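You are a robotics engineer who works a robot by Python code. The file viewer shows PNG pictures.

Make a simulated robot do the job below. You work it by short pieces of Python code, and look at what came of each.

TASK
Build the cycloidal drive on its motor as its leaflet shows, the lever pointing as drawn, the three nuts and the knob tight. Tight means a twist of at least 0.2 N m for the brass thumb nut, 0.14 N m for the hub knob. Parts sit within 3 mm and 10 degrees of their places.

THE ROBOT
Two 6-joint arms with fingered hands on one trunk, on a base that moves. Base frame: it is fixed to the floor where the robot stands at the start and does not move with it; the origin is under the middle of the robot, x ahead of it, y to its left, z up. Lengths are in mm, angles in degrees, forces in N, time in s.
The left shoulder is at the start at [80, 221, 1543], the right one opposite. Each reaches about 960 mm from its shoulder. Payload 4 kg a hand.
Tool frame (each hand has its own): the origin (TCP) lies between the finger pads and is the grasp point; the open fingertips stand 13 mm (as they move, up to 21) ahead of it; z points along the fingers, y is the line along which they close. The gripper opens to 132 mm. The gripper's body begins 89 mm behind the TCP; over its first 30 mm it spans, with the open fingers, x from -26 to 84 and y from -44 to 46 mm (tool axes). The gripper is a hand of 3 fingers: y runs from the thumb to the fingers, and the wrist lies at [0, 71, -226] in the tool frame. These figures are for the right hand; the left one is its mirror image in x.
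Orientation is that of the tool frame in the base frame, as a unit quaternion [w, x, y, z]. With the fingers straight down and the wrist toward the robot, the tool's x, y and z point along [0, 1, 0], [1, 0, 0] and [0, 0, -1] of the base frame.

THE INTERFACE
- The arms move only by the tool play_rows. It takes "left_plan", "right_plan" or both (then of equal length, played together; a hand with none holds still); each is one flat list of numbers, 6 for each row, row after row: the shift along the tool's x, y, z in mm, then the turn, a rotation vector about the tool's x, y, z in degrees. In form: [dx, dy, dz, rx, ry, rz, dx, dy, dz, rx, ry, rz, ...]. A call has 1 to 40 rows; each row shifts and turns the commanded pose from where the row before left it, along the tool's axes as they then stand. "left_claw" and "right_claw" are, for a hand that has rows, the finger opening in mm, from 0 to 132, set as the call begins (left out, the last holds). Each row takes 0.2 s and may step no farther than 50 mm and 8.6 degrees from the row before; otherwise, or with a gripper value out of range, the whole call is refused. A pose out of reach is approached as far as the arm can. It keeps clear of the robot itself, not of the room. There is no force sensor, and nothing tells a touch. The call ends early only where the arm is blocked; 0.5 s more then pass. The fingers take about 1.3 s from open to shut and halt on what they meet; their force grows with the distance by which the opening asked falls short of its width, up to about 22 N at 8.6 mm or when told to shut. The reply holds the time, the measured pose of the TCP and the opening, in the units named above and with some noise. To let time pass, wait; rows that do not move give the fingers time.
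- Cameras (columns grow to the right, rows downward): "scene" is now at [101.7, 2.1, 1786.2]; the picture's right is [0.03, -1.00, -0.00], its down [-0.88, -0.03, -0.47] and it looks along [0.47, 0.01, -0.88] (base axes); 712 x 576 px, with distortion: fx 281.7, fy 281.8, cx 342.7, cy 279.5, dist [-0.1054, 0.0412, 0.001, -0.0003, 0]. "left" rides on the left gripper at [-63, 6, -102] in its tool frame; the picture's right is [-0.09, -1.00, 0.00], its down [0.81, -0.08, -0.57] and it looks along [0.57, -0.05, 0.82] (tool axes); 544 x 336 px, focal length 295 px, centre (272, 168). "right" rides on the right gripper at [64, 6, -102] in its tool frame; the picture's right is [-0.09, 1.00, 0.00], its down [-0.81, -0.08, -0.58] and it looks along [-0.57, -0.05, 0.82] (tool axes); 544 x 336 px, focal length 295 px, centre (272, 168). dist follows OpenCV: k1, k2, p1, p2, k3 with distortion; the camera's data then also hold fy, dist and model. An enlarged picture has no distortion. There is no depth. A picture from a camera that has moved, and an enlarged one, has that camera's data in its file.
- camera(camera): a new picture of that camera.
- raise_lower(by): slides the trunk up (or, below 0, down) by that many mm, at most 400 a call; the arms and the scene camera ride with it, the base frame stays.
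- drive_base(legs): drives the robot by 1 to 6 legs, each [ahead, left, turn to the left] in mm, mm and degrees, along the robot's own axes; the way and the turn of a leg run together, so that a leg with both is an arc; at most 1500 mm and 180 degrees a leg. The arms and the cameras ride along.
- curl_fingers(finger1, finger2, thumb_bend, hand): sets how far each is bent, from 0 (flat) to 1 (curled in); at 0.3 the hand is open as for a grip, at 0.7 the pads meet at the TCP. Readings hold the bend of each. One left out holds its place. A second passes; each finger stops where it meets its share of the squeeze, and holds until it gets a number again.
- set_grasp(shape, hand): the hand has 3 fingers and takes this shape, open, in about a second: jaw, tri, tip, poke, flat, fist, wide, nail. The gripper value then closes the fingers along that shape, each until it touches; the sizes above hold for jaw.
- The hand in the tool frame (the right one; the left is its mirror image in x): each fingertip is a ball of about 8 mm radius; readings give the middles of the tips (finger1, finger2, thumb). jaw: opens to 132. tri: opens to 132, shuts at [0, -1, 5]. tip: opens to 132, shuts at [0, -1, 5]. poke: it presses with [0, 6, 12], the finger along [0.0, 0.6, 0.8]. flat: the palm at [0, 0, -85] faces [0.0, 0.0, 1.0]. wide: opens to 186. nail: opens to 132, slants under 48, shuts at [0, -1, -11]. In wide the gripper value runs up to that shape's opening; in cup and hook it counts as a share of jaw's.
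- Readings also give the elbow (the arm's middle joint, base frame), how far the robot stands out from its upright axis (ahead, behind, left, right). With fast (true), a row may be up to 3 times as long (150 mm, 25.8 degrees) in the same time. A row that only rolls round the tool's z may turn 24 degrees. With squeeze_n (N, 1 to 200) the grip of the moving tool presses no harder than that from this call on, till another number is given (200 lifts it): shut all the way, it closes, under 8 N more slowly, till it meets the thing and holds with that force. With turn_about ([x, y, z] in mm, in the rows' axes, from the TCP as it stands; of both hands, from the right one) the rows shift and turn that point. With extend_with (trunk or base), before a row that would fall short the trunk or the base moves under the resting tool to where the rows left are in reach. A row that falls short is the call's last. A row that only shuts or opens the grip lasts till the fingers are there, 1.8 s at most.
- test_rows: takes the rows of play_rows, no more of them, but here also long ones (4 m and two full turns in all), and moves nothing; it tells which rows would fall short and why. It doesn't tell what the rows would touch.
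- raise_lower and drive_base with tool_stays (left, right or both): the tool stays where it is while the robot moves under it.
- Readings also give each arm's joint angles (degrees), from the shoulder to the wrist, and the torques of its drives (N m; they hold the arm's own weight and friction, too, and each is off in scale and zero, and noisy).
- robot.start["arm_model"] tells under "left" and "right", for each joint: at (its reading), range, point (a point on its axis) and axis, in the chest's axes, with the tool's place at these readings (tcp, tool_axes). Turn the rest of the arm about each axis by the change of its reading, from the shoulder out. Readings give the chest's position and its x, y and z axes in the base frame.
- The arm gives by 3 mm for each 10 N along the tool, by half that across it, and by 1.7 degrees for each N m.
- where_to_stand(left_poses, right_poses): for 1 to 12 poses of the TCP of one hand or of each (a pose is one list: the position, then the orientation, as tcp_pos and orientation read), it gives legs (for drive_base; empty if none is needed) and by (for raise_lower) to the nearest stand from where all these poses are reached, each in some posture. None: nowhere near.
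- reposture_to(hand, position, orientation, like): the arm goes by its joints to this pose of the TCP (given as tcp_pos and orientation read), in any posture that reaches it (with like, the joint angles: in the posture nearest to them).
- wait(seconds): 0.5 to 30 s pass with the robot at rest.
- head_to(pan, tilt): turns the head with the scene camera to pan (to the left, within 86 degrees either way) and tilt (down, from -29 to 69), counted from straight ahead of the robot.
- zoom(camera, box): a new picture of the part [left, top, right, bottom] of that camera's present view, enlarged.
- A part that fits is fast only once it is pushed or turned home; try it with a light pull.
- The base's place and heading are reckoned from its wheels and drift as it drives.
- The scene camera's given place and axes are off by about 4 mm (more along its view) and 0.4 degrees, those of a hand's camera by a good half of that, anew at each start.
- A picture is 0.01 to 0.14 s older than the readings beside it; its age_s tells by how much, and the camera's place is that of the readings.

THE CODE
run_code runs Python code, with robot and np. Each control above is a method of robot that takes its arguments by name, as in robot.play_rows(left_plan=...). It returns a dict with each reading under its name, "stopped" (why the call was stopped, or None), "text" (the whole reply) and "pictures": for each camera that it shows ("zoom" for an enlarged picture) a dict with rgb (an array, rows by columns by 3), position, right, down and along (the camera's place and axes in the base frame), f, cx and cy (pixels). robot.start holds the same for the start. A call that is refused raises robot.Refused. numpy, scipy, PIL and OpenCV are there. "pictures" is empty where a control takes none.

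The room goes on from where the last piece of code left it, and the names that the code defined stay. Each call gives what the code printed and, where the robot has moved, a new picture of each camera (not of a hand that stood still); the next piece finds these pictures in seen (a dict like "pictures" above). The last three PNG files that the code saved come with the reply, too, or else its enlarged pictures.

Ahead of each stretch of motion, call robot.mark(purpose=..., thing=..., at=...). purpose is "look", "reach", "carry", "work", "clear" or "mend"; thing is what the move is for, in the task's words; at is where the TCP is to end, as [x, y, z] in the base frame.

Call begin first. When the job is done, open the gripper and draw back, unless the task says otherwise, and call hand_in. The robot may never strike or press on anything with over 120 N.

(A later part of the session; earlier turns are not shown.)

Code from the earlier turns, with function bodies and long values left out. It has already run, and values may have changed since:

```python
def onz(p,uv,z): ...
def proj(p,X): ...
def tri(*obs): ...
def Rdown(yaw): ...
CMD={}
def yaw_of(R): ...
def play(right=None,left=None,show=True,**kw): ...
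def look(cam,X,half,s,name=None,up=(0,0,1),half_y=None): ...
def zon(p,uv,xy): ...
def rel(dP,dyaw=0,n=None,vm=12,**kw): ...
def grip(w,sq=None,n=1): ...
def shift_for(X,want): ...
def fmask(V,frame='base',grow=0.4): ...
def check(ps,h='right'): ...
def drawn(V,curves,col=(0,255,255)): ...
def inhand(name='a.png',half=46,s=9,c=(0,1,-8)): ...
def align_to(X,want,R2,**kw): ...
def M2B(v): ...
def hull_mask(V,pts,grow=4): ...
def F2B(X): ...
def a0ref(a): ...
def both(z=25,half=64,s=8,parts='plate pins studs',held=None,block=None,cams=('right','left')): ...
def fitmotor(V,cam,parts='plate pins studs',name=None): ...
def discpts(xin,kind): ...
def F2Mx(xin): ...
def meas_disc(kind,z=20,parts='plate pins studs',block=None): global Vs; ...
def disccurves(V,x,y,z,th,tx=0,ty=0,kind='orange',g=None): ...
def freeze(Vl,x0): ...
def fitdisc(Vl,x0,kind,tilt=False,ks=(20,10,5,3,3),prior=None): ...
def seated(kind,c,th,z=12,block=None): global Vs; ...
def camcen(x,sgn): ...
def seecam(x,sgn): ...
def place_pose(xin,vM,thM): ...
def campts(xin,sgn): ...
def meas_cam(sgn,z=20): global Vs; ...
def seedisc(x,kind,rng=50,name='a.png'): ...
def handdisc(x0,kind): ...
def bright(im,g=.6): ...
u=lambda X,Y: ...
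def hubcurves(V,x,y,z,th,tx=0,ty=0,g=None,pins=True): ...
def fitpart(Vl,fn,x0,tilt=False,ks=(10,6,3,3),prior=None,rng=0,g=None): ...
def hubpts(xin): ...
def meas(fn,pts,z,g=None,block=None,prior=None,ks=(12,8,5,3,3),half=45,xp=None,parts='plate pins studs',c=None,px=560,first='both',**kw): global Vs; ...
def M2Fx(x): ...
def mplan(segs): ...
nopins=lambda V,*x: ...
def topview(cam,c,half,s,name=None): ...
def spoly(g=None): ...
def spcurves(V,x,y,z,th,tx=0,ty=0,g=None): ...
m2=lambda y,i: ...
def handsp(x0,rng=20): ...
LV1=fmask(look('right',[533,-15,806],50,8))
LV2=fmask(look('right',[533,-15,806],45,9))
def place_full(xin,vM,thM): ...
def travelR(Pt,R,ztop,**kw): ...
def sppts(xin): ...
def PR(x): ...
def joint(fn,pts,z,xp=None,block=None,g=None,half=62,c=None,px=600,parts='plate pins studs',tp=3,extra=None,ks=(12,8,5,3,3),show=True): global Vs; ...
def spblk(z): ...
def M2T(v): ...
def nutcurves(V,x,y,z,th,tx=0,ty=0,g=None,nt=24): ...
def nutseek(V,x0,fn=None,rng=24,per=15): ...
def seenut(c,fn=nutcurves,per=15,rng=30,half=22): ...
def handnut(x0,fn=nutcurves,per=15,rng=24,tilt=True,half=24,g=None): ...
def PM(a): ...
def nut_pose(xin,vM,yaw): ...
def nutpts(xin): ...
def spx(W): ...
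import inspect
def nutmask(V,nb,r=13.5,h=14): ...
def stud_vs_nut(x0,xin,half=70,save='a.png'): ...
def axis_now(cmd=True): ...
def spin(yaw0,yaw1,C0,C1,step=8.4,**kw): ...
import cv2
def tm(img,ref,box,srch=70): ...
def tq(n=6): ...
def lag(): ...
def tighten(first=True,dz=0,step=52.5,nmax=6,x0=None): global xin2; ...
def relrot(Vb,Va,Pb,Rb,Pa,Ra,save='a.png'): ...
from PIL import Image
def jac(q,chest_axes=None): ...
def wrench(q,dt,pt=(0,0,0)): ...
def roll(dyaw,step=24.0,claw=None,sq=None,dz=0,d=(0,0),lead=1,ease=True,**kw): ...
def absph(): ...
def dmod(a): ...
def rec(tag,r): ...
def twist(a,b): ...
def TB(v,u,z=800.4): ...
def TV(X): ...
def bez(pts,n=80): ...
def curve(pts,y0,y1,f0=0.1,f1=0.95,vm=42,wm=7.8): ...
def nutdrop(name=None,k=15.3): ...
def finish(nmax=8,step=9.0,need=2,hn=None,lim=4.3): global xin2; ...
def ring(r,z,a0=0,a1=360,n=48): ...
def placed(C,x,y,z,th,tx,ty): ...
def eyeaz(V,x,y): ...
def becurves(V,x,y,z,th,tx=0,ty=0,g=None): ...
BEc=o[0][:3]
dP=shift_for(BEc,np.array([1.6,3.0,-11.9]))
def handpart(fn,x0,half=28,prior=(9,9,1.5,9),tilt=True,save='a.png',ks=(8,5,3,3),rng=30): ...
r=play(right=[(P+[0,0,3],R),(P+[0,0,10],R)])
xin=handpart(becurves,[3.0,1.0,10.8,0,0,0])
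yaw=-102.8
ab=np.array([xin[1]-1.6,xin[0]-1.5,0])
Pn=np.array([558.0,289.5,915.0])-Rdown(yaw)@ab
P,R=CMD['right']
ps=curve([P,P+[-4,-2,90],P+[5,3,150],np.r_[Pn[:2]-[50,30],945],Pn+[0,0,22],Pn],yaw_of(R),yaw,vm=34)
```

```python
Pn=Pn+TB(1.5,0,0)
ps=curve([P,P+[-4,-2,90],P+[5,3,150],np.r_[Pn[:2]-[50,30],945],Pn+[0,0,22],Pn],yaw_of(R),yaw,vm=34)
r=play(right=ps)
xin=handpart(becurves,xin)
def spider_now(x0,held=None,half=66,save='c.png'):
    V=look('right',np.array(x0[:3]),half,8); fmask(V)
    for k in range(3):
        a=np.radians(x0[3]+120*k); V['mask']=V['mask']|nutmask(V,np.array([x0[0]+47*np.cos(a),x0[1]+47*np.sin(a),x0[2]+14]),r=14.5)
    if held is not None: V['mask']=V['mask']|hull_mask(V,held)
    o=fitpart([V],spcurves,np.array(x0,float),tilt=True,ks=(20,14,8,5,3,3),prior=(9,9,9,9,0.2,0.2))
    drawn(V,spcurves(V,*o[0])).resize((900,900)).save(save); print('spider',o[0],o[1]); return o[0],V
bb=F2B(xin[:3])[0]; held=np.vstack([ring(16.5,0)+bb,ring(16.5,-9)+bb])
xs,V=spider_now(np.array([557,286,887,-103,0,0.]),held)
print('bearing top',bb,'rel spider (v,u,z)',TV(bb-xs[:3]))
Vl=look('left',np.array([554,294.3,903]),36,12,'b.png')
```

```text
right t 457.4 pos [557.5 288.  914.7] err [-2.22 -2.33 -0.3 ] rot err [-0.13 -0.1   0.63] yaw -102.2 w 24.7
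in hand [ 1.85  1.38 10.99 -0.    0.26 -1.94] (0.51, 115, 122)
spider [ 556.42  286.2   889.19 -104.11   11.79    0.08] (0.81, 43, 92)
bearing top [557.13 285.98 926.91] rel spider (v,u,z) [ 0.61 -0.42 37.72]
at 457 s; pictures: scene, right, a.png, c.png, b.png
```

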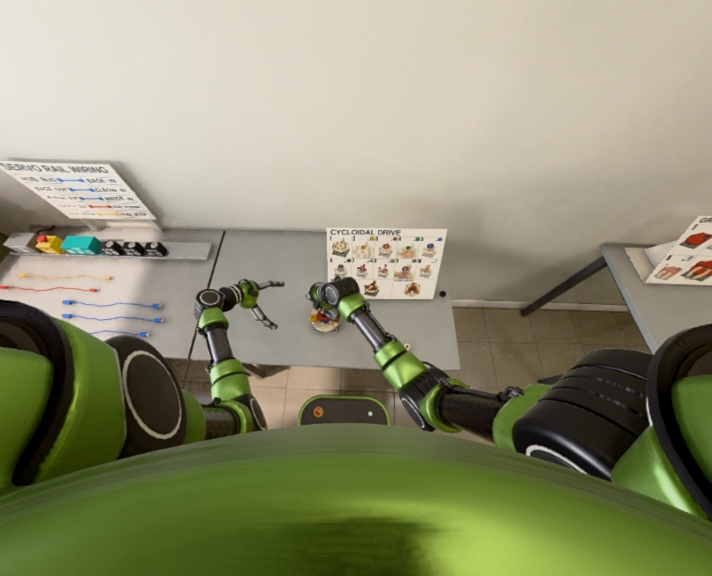

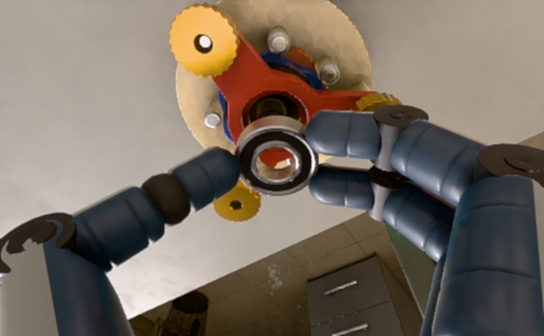

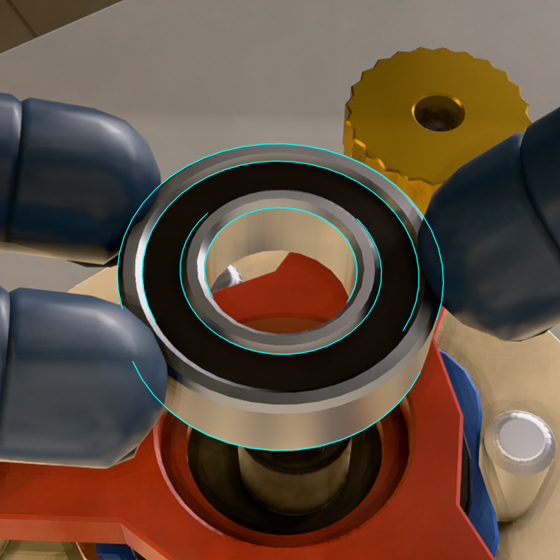

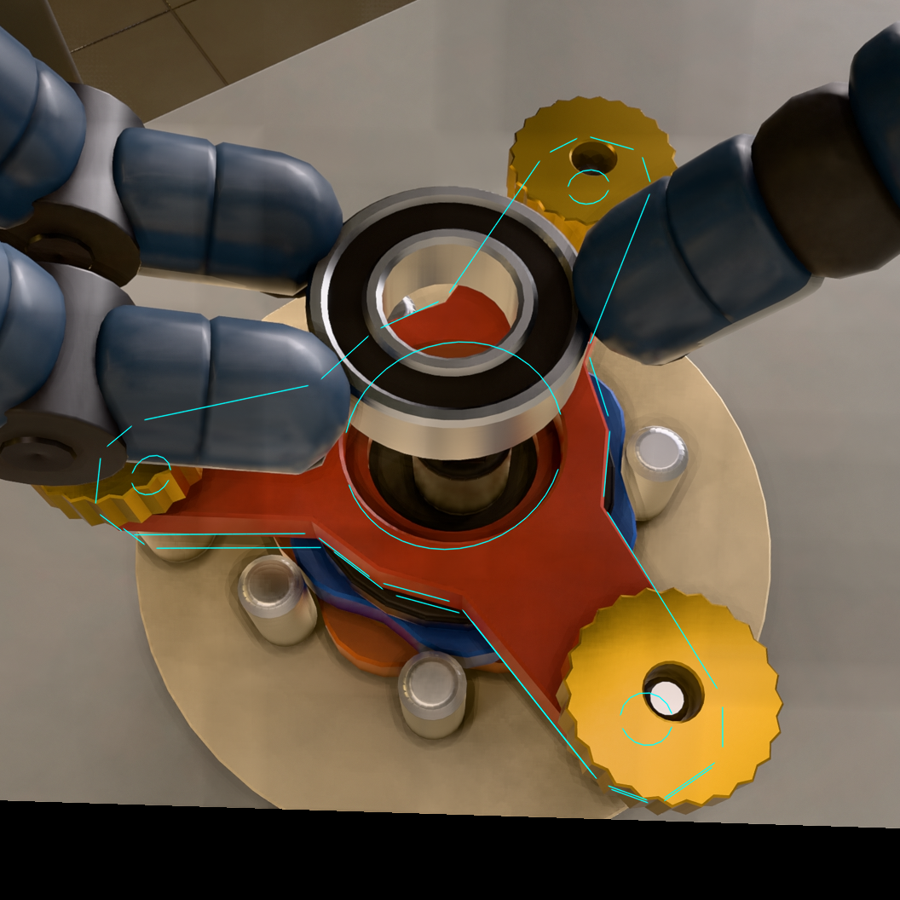

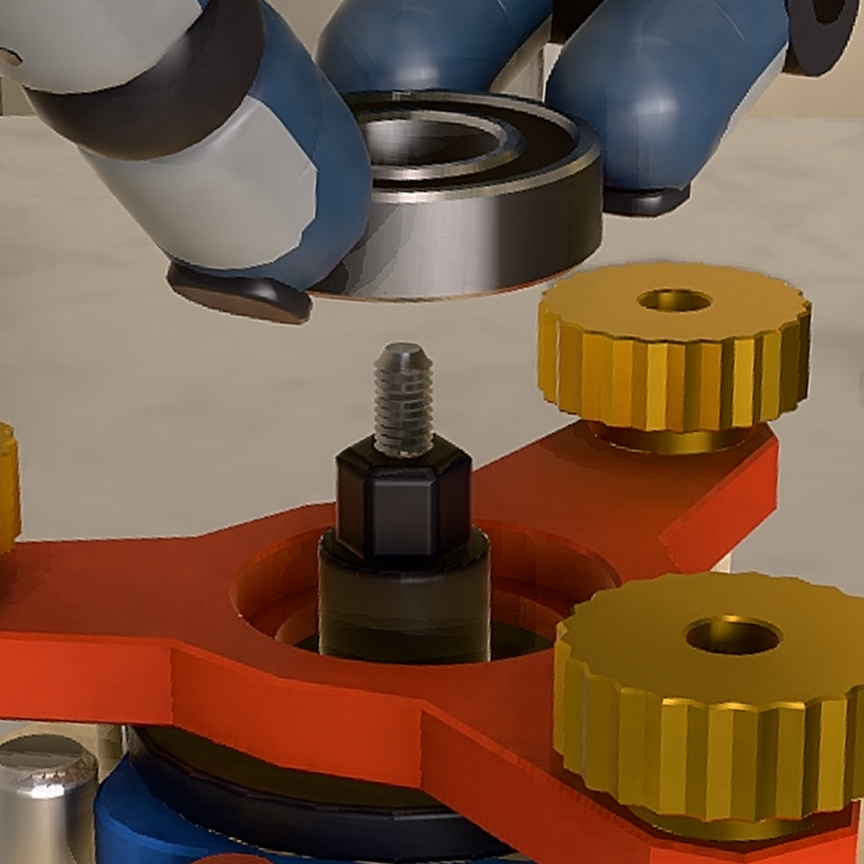

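```python
def spider_now(x0,held=None,half=66,save='c.png',rng=40):
    V=look('right',np.array(x0[:3]),half,8); fmask(V)
    for k in range(3):
        a=np.radians(x0[3]+120*k); V['mask']=V['mask']|nutmask(V,np.array([x0[0]+47*np.cos(a),x0[1]+47*np.sin(a),x0[2]+14]),r=14.5)
    if held is not None: V['mask']=V['mask']|hull_mask(V,held)
    o=fitpart([V],spcurves,np.array(x0,float)[:4],ks=(8,5,3,3),prior=(9,9,2,2),rng=rng)
    drawn(V,spcurves(V,*o[0])).resize((900,900)).save(save); print('spider',o[0],o[1]); return np.r_[o[0],0,0],V
xs,V=spider_now(np.array([555,285.5,887,-103,0,0.]),held)
print('bearing rel spider (v,u,z)',TV(bb-xs[:3]))
Vz=look('right',xs[:3]+[0,0,-5],22,18)
C=placed([ring(7.2,-9.4),ring(7.2,4.0),ring(16.26,-0.5)],*xs)
drawn(dict(Vz,rgb=bright(Vz['rgb'],0.5)),C).save('a.png')
```

```text
spider [ 555.35  286.93  887.83 -102.99] (0.2, 86, 87)
bearing rel spider (v,u,z) [ 1.42 -1.44 39.08]
at 457 s; pictures: c.png, a.png
```

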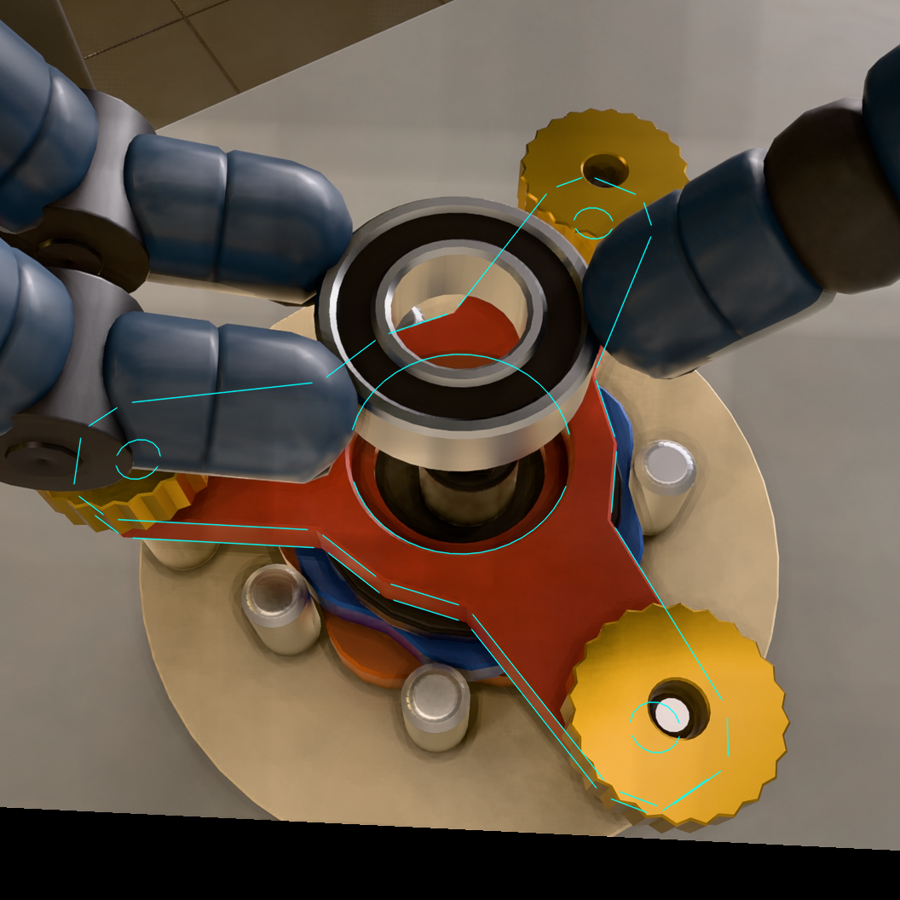

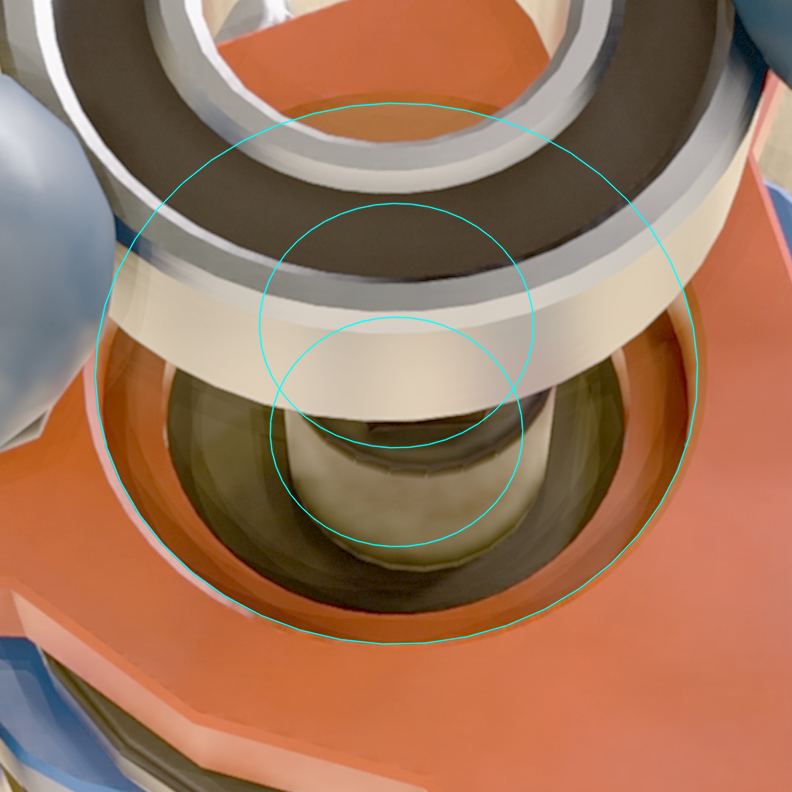

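```python
P,R=CMD['right']; d=TB(0.55,1.7,0)
r=play(right=[(P+d+[0,0,z],R) for z in (-5,-12,-19,-23.5)])
def belook():
    global xin,xs,bb,Vl
    xin=handpart(becurves,xin,rng=12)
    bb=F2B(xin[:3])[0]; held=np.vstack([ring(16.5,0)+bb,ring(16.5,-9)+bb])
    xs,V=spider_now(xs,held)
    print('bearing rel spider (v,u,z of bottom)',TV(bb-xs[:3])-[0,0,9])
    Vl=look('left',np.array([554,294.3,897]),36,12,'b.png')
belook()
```

```text
right t 458.5 pos [557.6 291.5 891.8] err [-2.14 -0.61  0.3 ] rot err [-0.14 -0.22  0.63] yaw -102.2 w 24.7
in hand [ 1.84  1.33 10.9  -0.    0.12 -1.99] (0.73, 114, 122)
spider [ 554.73  287.07  886.1  -103.02] (0.24, 61, 64)
bearing rel spider (v,u,z of bottom) [1.67 0.34 7.08]
at 458 s; pictures: scene, right, a.png, c.png, b.png
```

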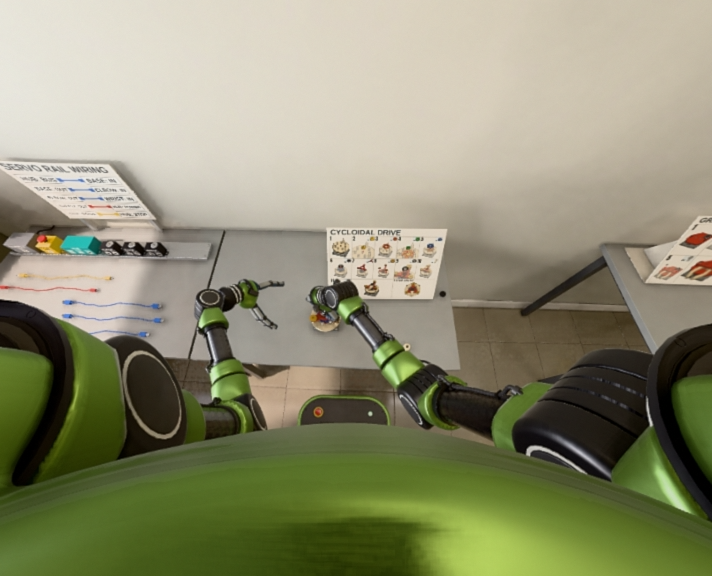

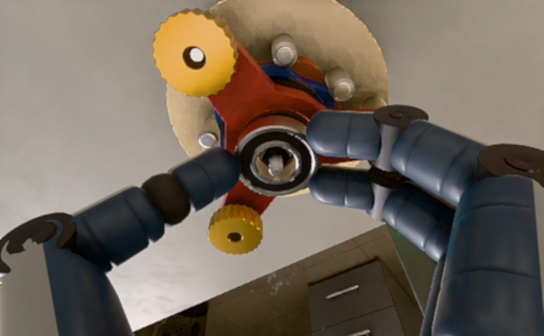

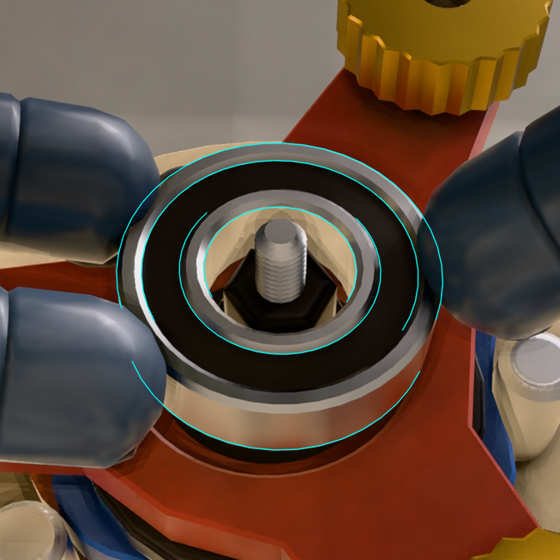

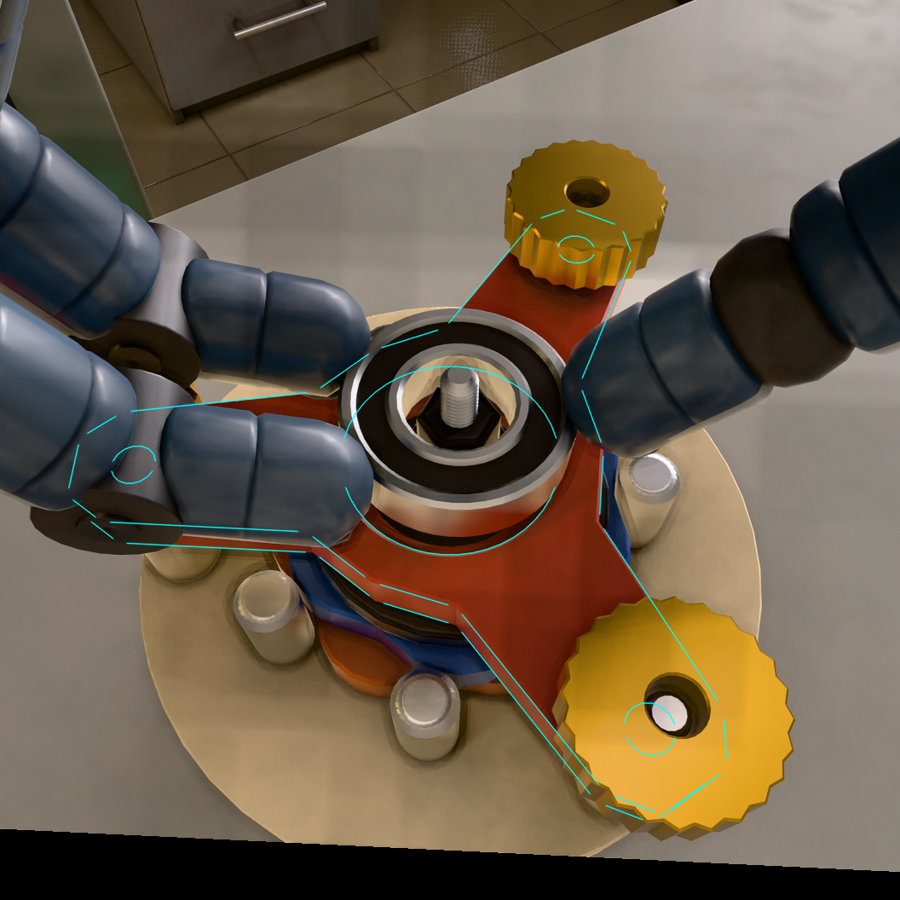

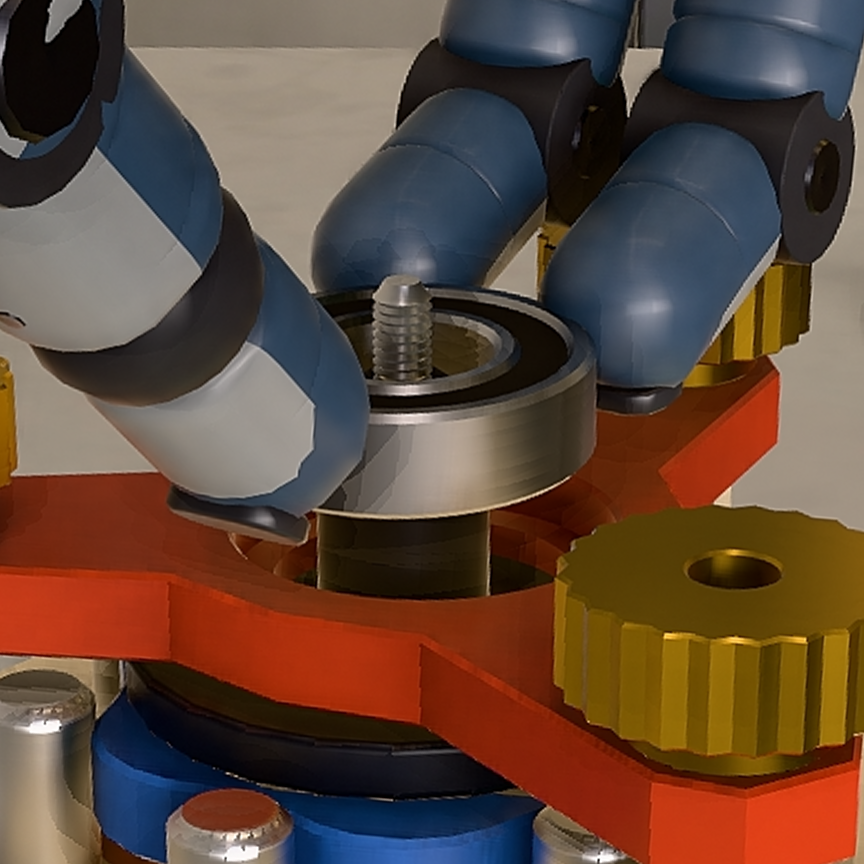

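```python
r=rel(TB(0.1,0,-4.8),n=2); print(r['right_fingertips'],r['right_joint torques'])
belook()
```

```text
right t 459.2 pos [556.2 291.1 889.6] err [-3.64 -1.04  2.9 ] rot err [-0.23  0.03  0.4 ] yaw -102.4 w 24.9
[[12.2, 19.6, -11.0], [-11.9, 20.1, -10.9], [-0.4, -22.2, -11.8]] [-0.48, 9.27, 0.32, 4.0, -0.06, 0.46, -0.17]
in hand [ 1.92  1.29 10.84  0.   -1.01 -2.62] (0.56, 116, 124)
spider [ 559.2   281.39  887.31 -103.12] (0.7, 25, 118)
bearing rel spider (v,u,z of bottom) [-1.11  7.31  4.74]
at 459 s; pictures: scene, a.png, c.png, b.png
```

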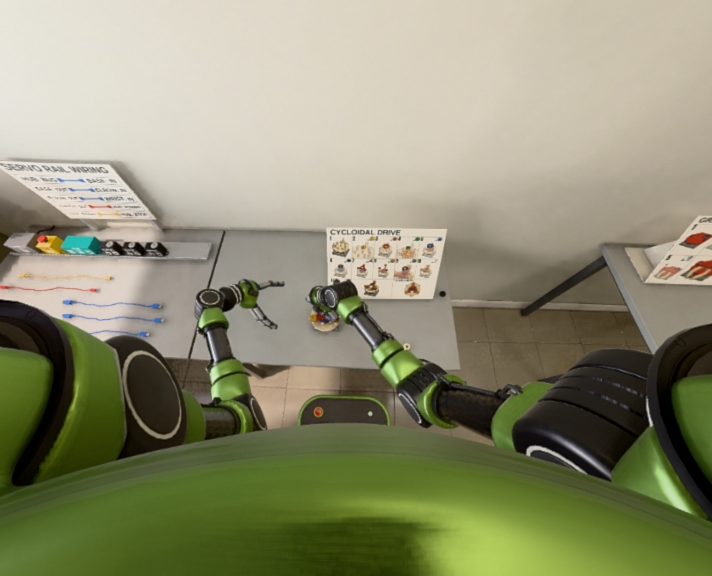

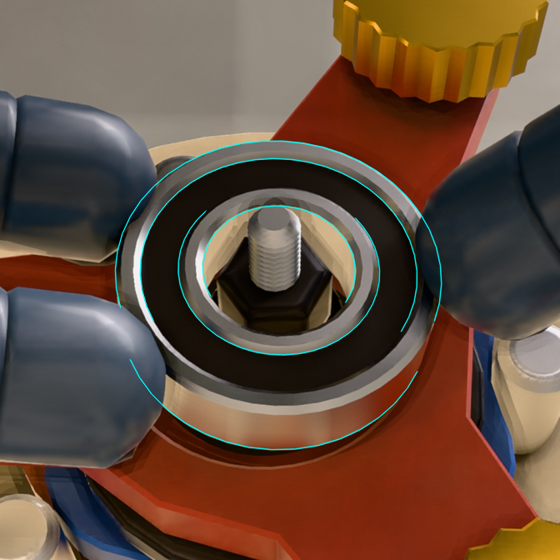

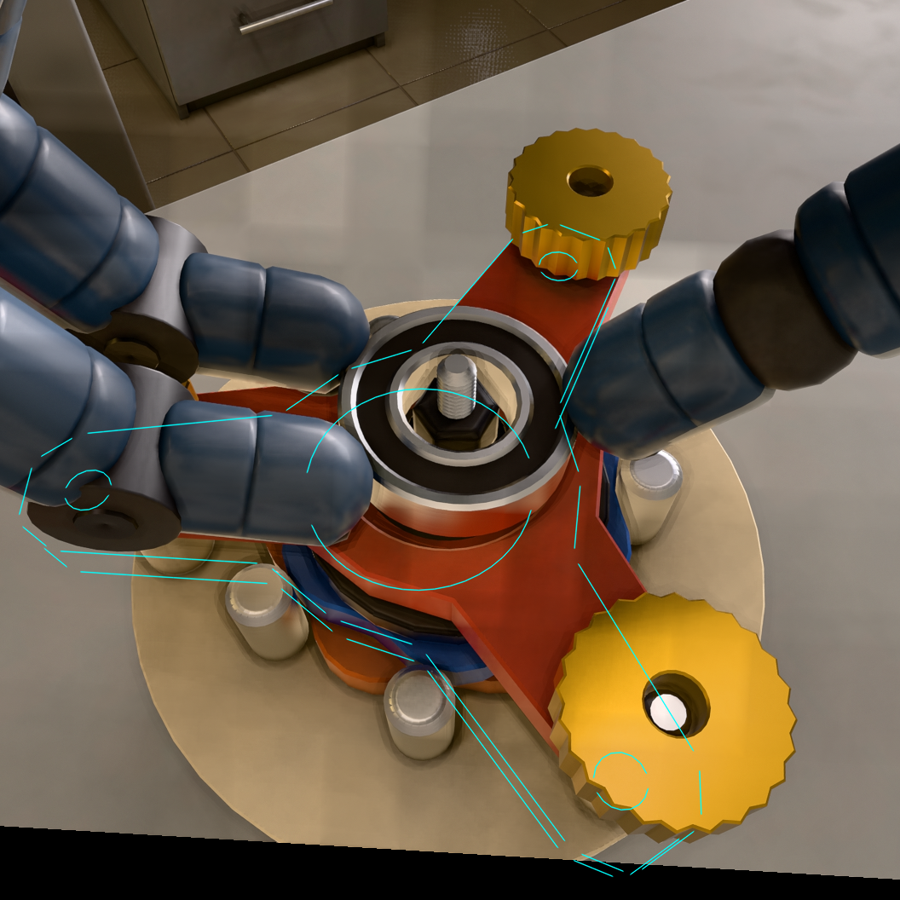

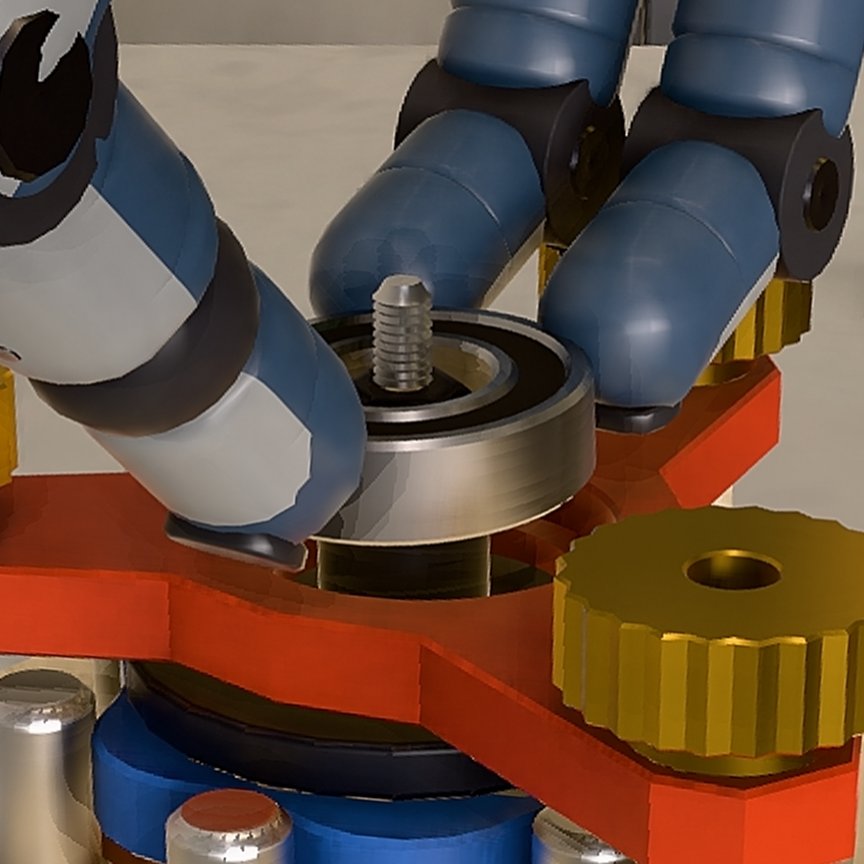

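```python
robot.mark(purpose='work',thing='bearing',at=[555,290,890])
P,R=CMD['right']; P=P+[0,0,3.0]
r=play(right=[(P,R),(P+TB(-1.8,0,0),R),(P+TB(-3.6,-0.2,0),R)]); print(r['right_fingertips'],r['right_joint torques'])
xs=np.array([554.7,287.0,886.8,-103,0,0.])
def belook(rng=24):
    global xin,xs,bb,Vl
    xin=handpart(becurves,xin,rng=12)
    bb=F2B(xin[:3])[0]; held=np.vstack([ring(16.5,0)+bb,ring(16.5,-9)+bb])
    xs,V=spider_now(np.array([554.7,287.0,886.8,-103,0,0.]),held,rng=rng)
    print('bearing rel spider (v,u,z of bottom)',TV(bb-xs[:3])-[0,0,9])
    Vl=look('left',np.array([554,294.3,897]),36,12,'b.png')
belook()
```

```text
right t 460.4 pos [554.5 288.4 889.5] err [-1.96 -2.49 -0.2 ] rot err [-0.14 -0.22  0.63] yaw -102.2 w 21.0
[[12.2, 17.1, -11.6], [-11.9, 16.3, -11.6], [-0.1, -19.1, -12.6]] [-1.44, 9.18, 0.4, 5.18, 0.31, -0.12, 0.12]
in hand [0.99 1.22 9.29 0.   1.34 1.74] (0.68, 42, 105)
spider [ 555.03  286.87  886.32 -103.  ] (0.25, 70, 74)
bearing rel spider (v,u,z of bottom) [-0.42  0.39  3.43]
at 460 s; pictures: scene, right, a.png, c.png, b.png
```

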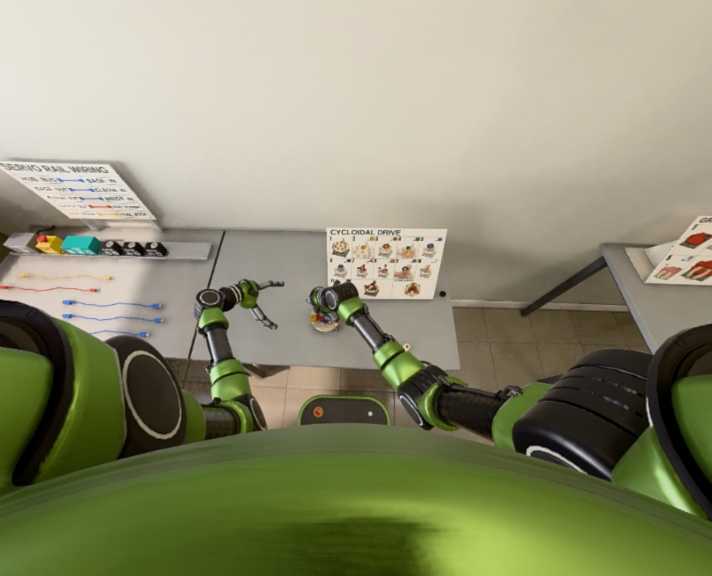

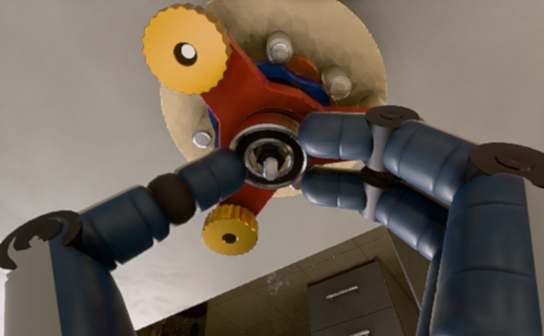

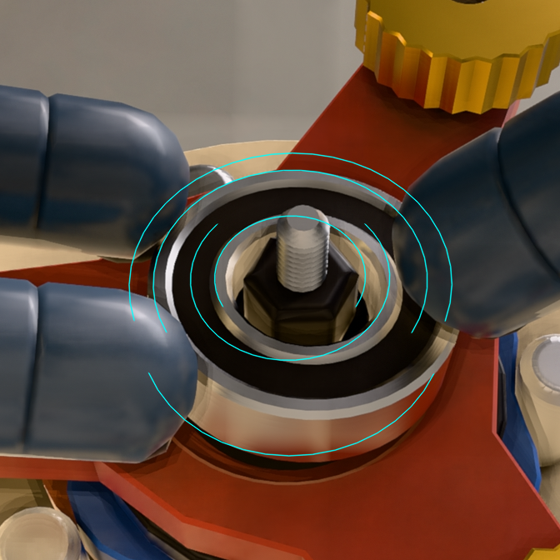

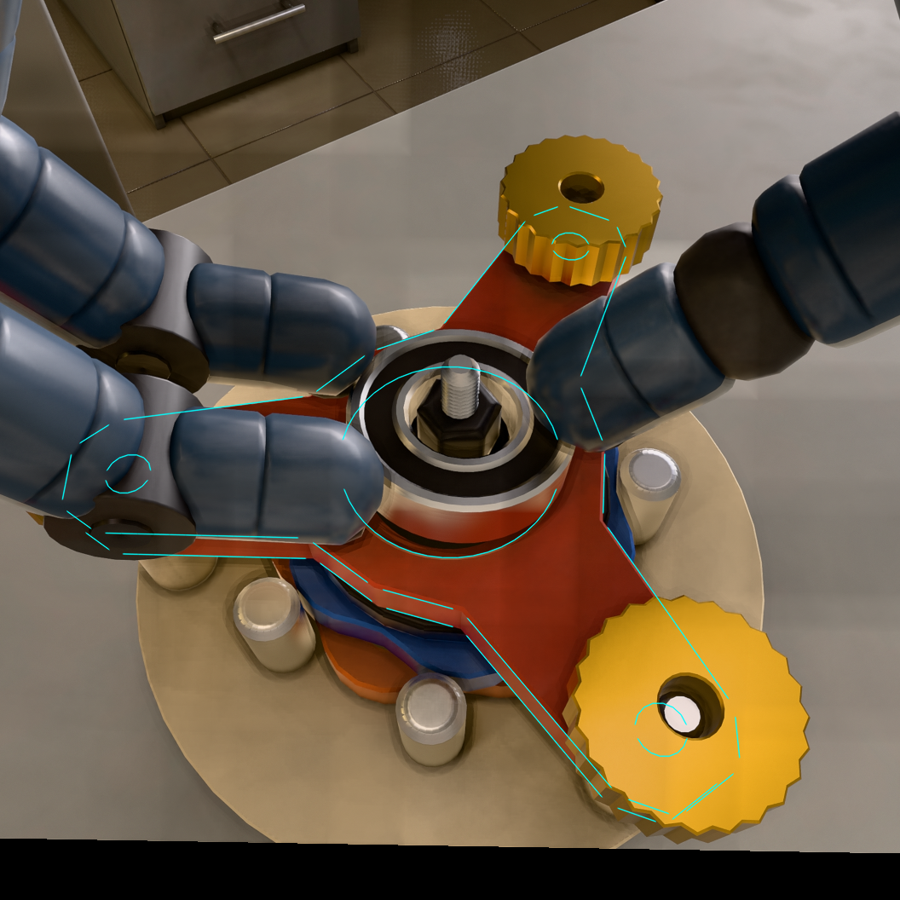

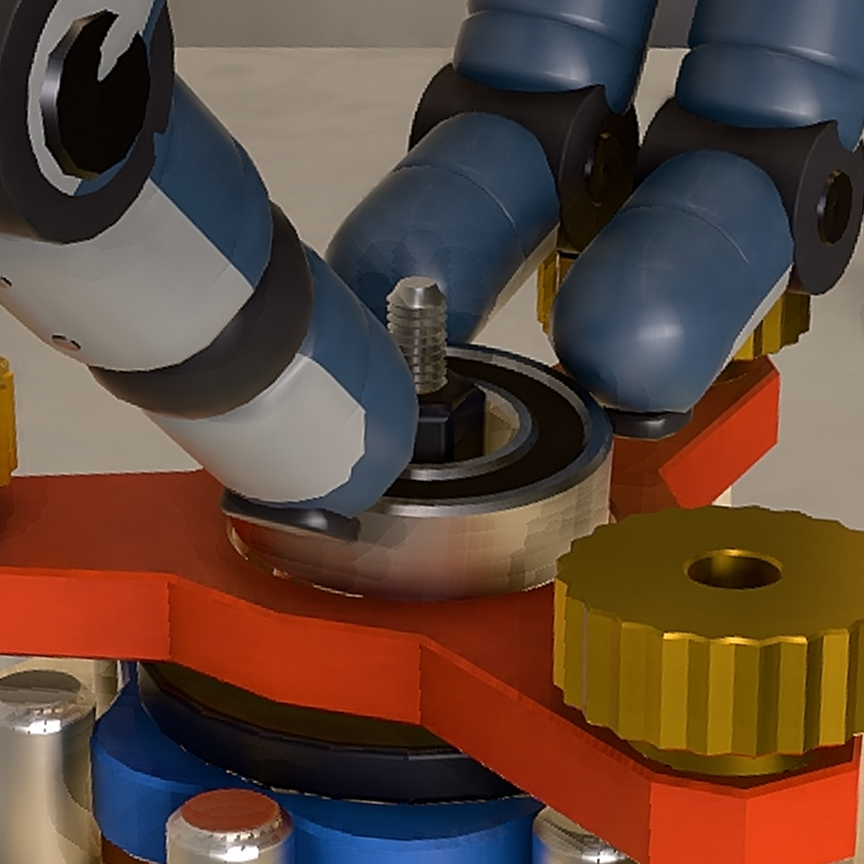

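```python
P,R=CMD['right']
r=play(right=[(P+TB(0.8,0.2,0.8),R)]*3,right_claw=36,squeeze_n=200); print(r['right_fingertips'])
xin=handpart(becurves,[1.8,2.5,4,0,0,0],rng=60,prior=(9,9,6,9))
Vl=look('left',np.array([554,294.3,892]),36,12,'b.png')
```

```text
right t 461.7 pos [553.4 291.2 891.2] err [-3.77 -0.11  0.7 ] rot err [-0.25 -0.2   0.51] yaw -102.3 w 37.9
[[12.6, 26.8, -11.8], [-11.7, 27.8, -12.6], [0.2, -27.7, -13.1]]
in hand [3.67 1.93 0.01 0.   0.23 0.08] (0.48, 104, 144)
at 462 s; pictures: scene, right, a.png, b.png
```

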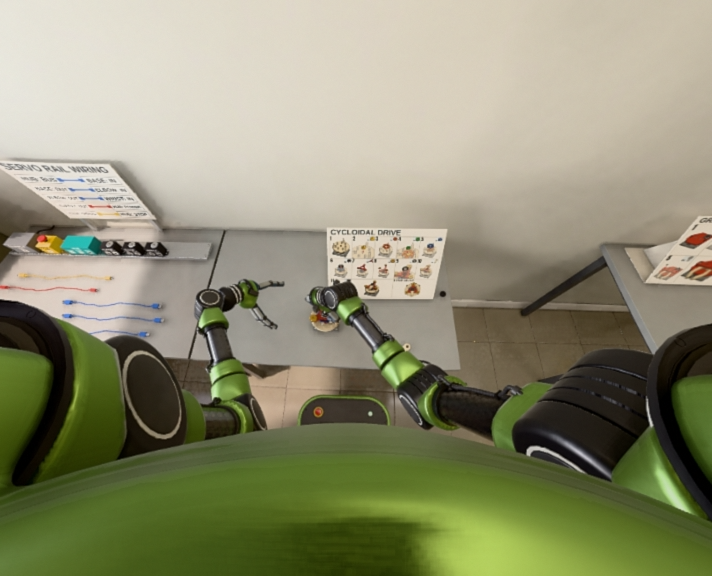

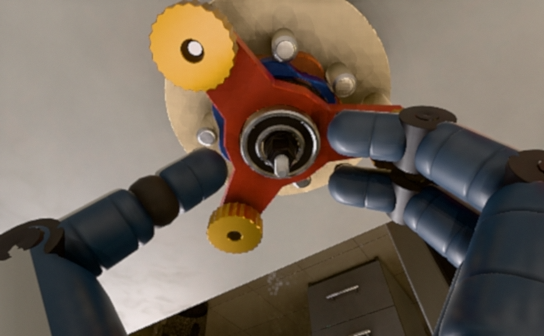

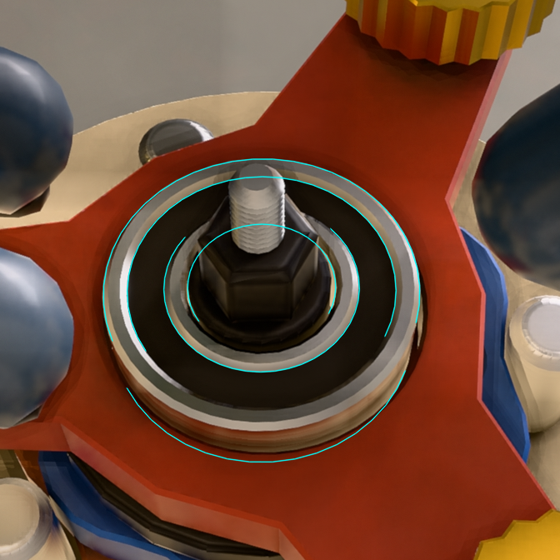

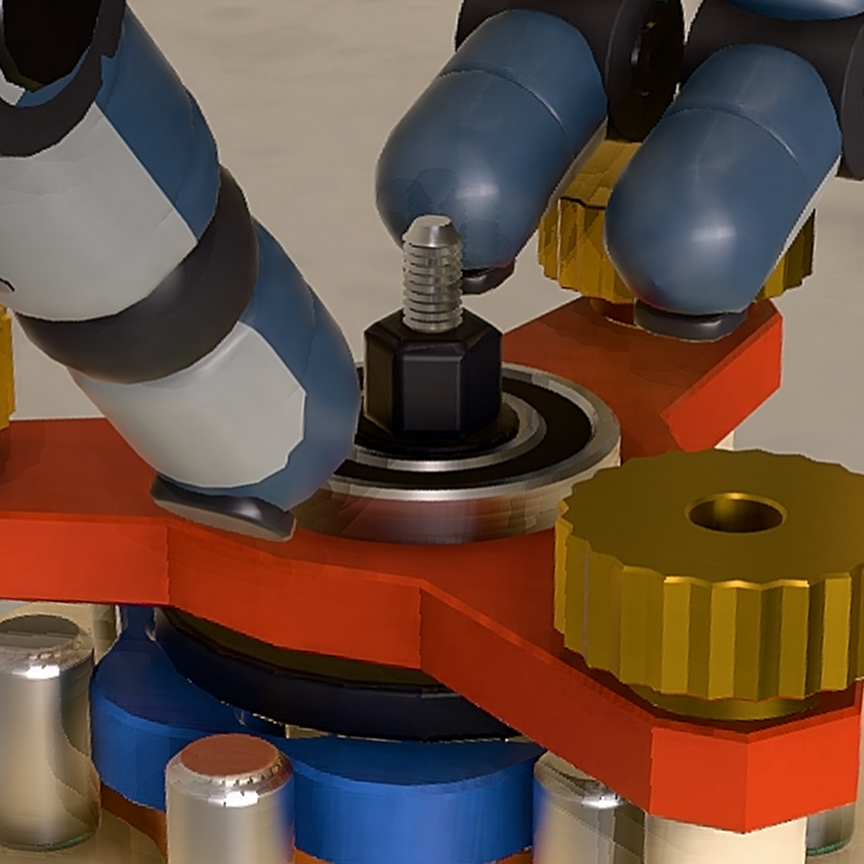

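```python
def topview(V,c,z,half=45,s=10,hd=0):
    """rectify a view onto the plane at height z; picture up = heading hd"""
    n=int(2*half*s); e1=np.array([np.sin(np.radians(hd)),-np.cos(np.radians(hd)),0]); e2=-np.array([np.cos(np.radians(hd)),np.sin(np.radians(hd)),0])
    g=(np.arange(n)+0.5)/s-half; X=np.r_[c[:2],z]+g[None,:,None]*e1+g[:,None,None]*e2
    uv=proj(V,X.reshape(-1,3)).reshape(n,n,2).astype(np.float32)
    return cv2.remap(V['rgb'],uv[...,0],uv[...,1],cv2.INTER_LINEAR)
S=look('scene',np.array([532,-15,806.]),48,9,'a.png')
Image.fromarray(np.hstack([cv2.resize(LV1['rgb'],(700,700)),cv2.resize(LV2['rgb'],(700,700))])).save('b.png')
print(LV1['position'],LV2['position'],LV1['rgb'].shape,LV2['rgb'].shape)
L=look('scene',np.array([770,60,850.]),150,4,'c.png',half_y=75)
```

```text
[644.6 134.9 913.5] [467.4 137.8 900.3] (800, 800, 3) (810, 810, 3)
at 462 s; pictures: a.png, b.png, c.png
```

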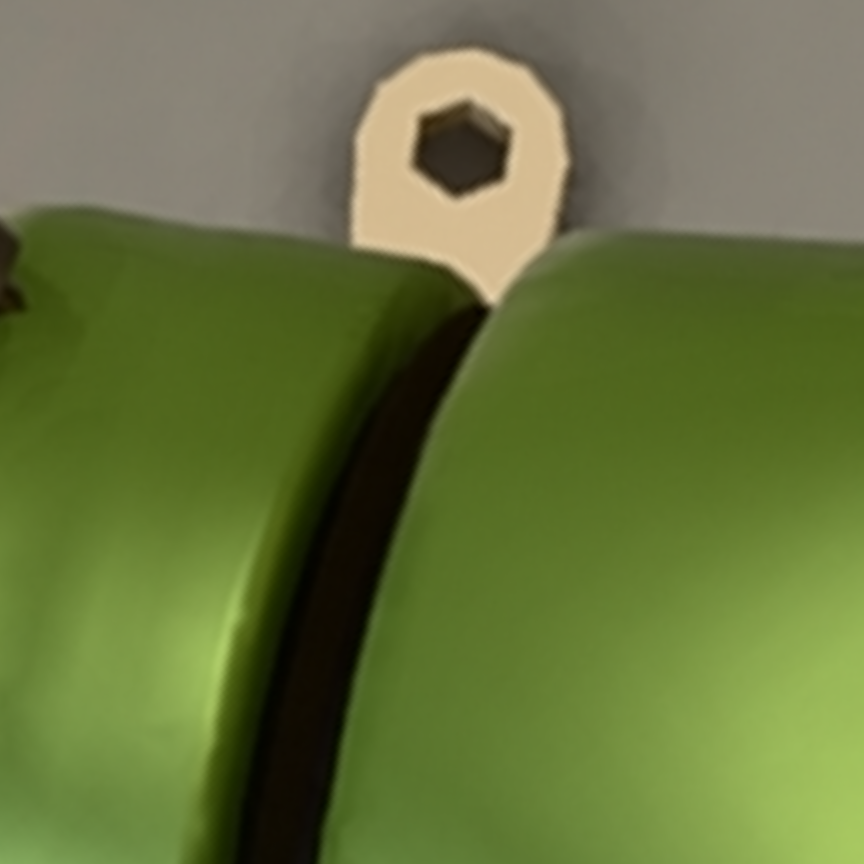

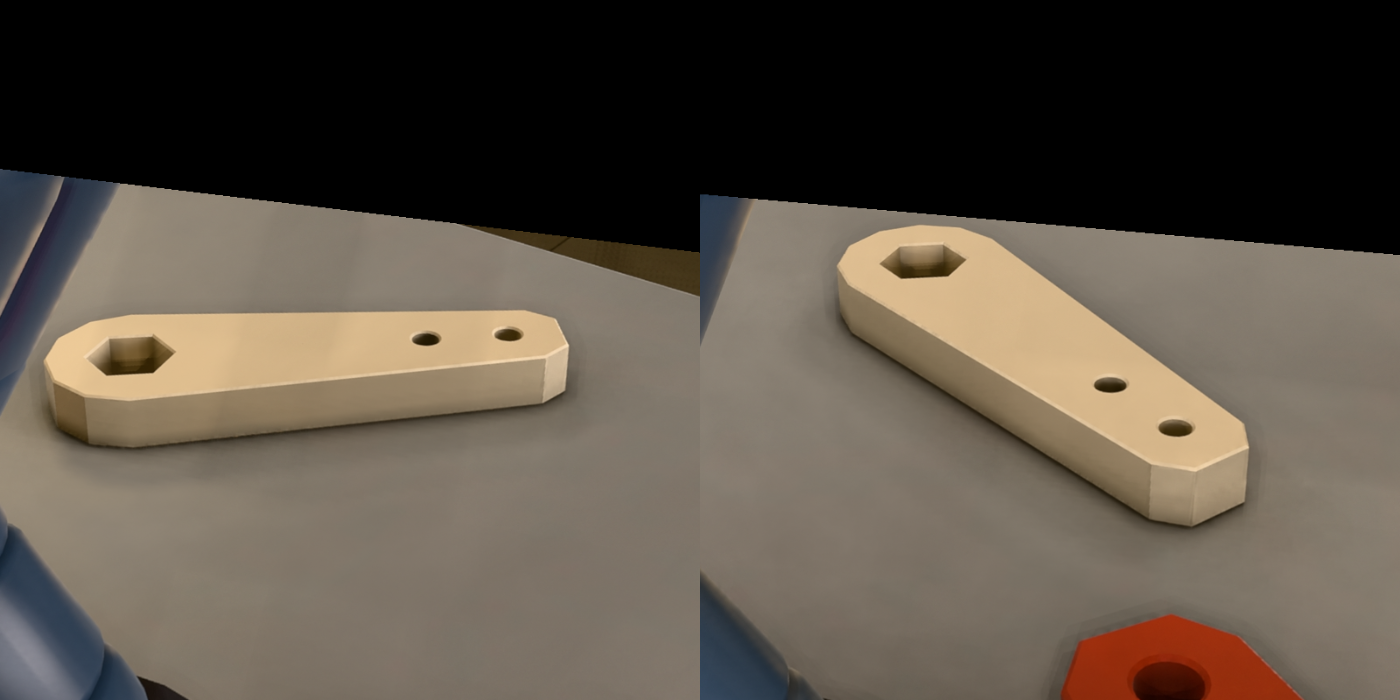

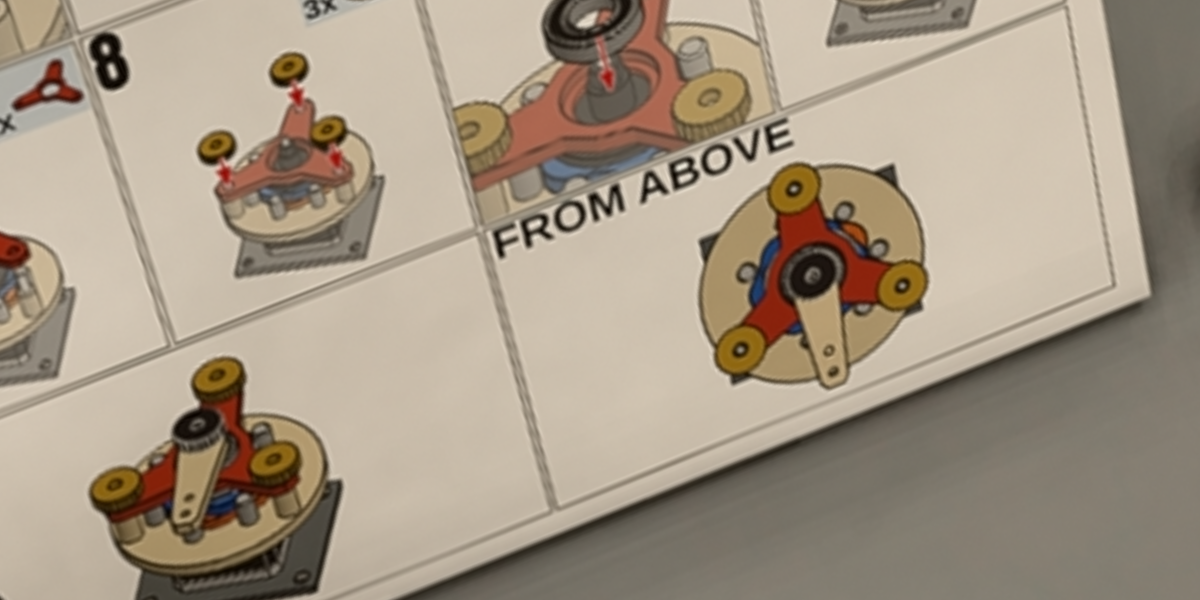

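```python
k1=800/700; k2=810/700
pairs={'h1':((426,339),(410,384)),'h2':((508,334),(476,428)),'hex':((130,355),(223,261)),'tipA':((568,346),(495,470)),'tipB':((546,359),(450,463))}
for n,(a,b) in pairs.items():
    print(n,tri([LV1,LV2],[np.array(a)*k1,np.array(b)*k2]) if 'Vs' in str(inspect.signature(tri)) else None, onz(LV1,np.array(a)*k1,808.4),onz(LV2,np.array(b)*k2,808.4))
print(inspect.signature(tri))
for V_,k,t,b in ((LV1,k1,(546,359),(542,403)),(LV1,k1,(86,398),(88,443)),(LV2,k2,(495,470),(492,526))):
    X=onz(V_,np.array(t)*k,808.4); print('thick',808.4-np.array(zon(V_,np.array(b)*k,X[:2])))
Image.fromarray(np.hstack([topview(LV1,np.array([532,-15]),808.4,42,8,152),topview(LV2,np.array([532,-15]),808.4,42,8,152)])).save('a.png')
```

```text
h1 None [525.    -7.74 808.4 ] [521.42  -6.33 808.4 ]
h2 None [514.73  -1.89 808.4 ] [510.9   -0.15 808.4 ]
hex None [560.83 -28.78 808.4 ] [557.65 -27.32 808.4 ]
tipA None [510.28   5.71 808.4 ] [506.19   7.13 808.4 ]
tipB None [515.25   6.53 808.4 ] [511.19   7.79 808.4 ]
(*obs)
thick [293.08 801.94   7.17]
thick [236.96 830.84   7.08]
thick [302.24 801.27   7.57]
at 462 s; pictures: a.png
```

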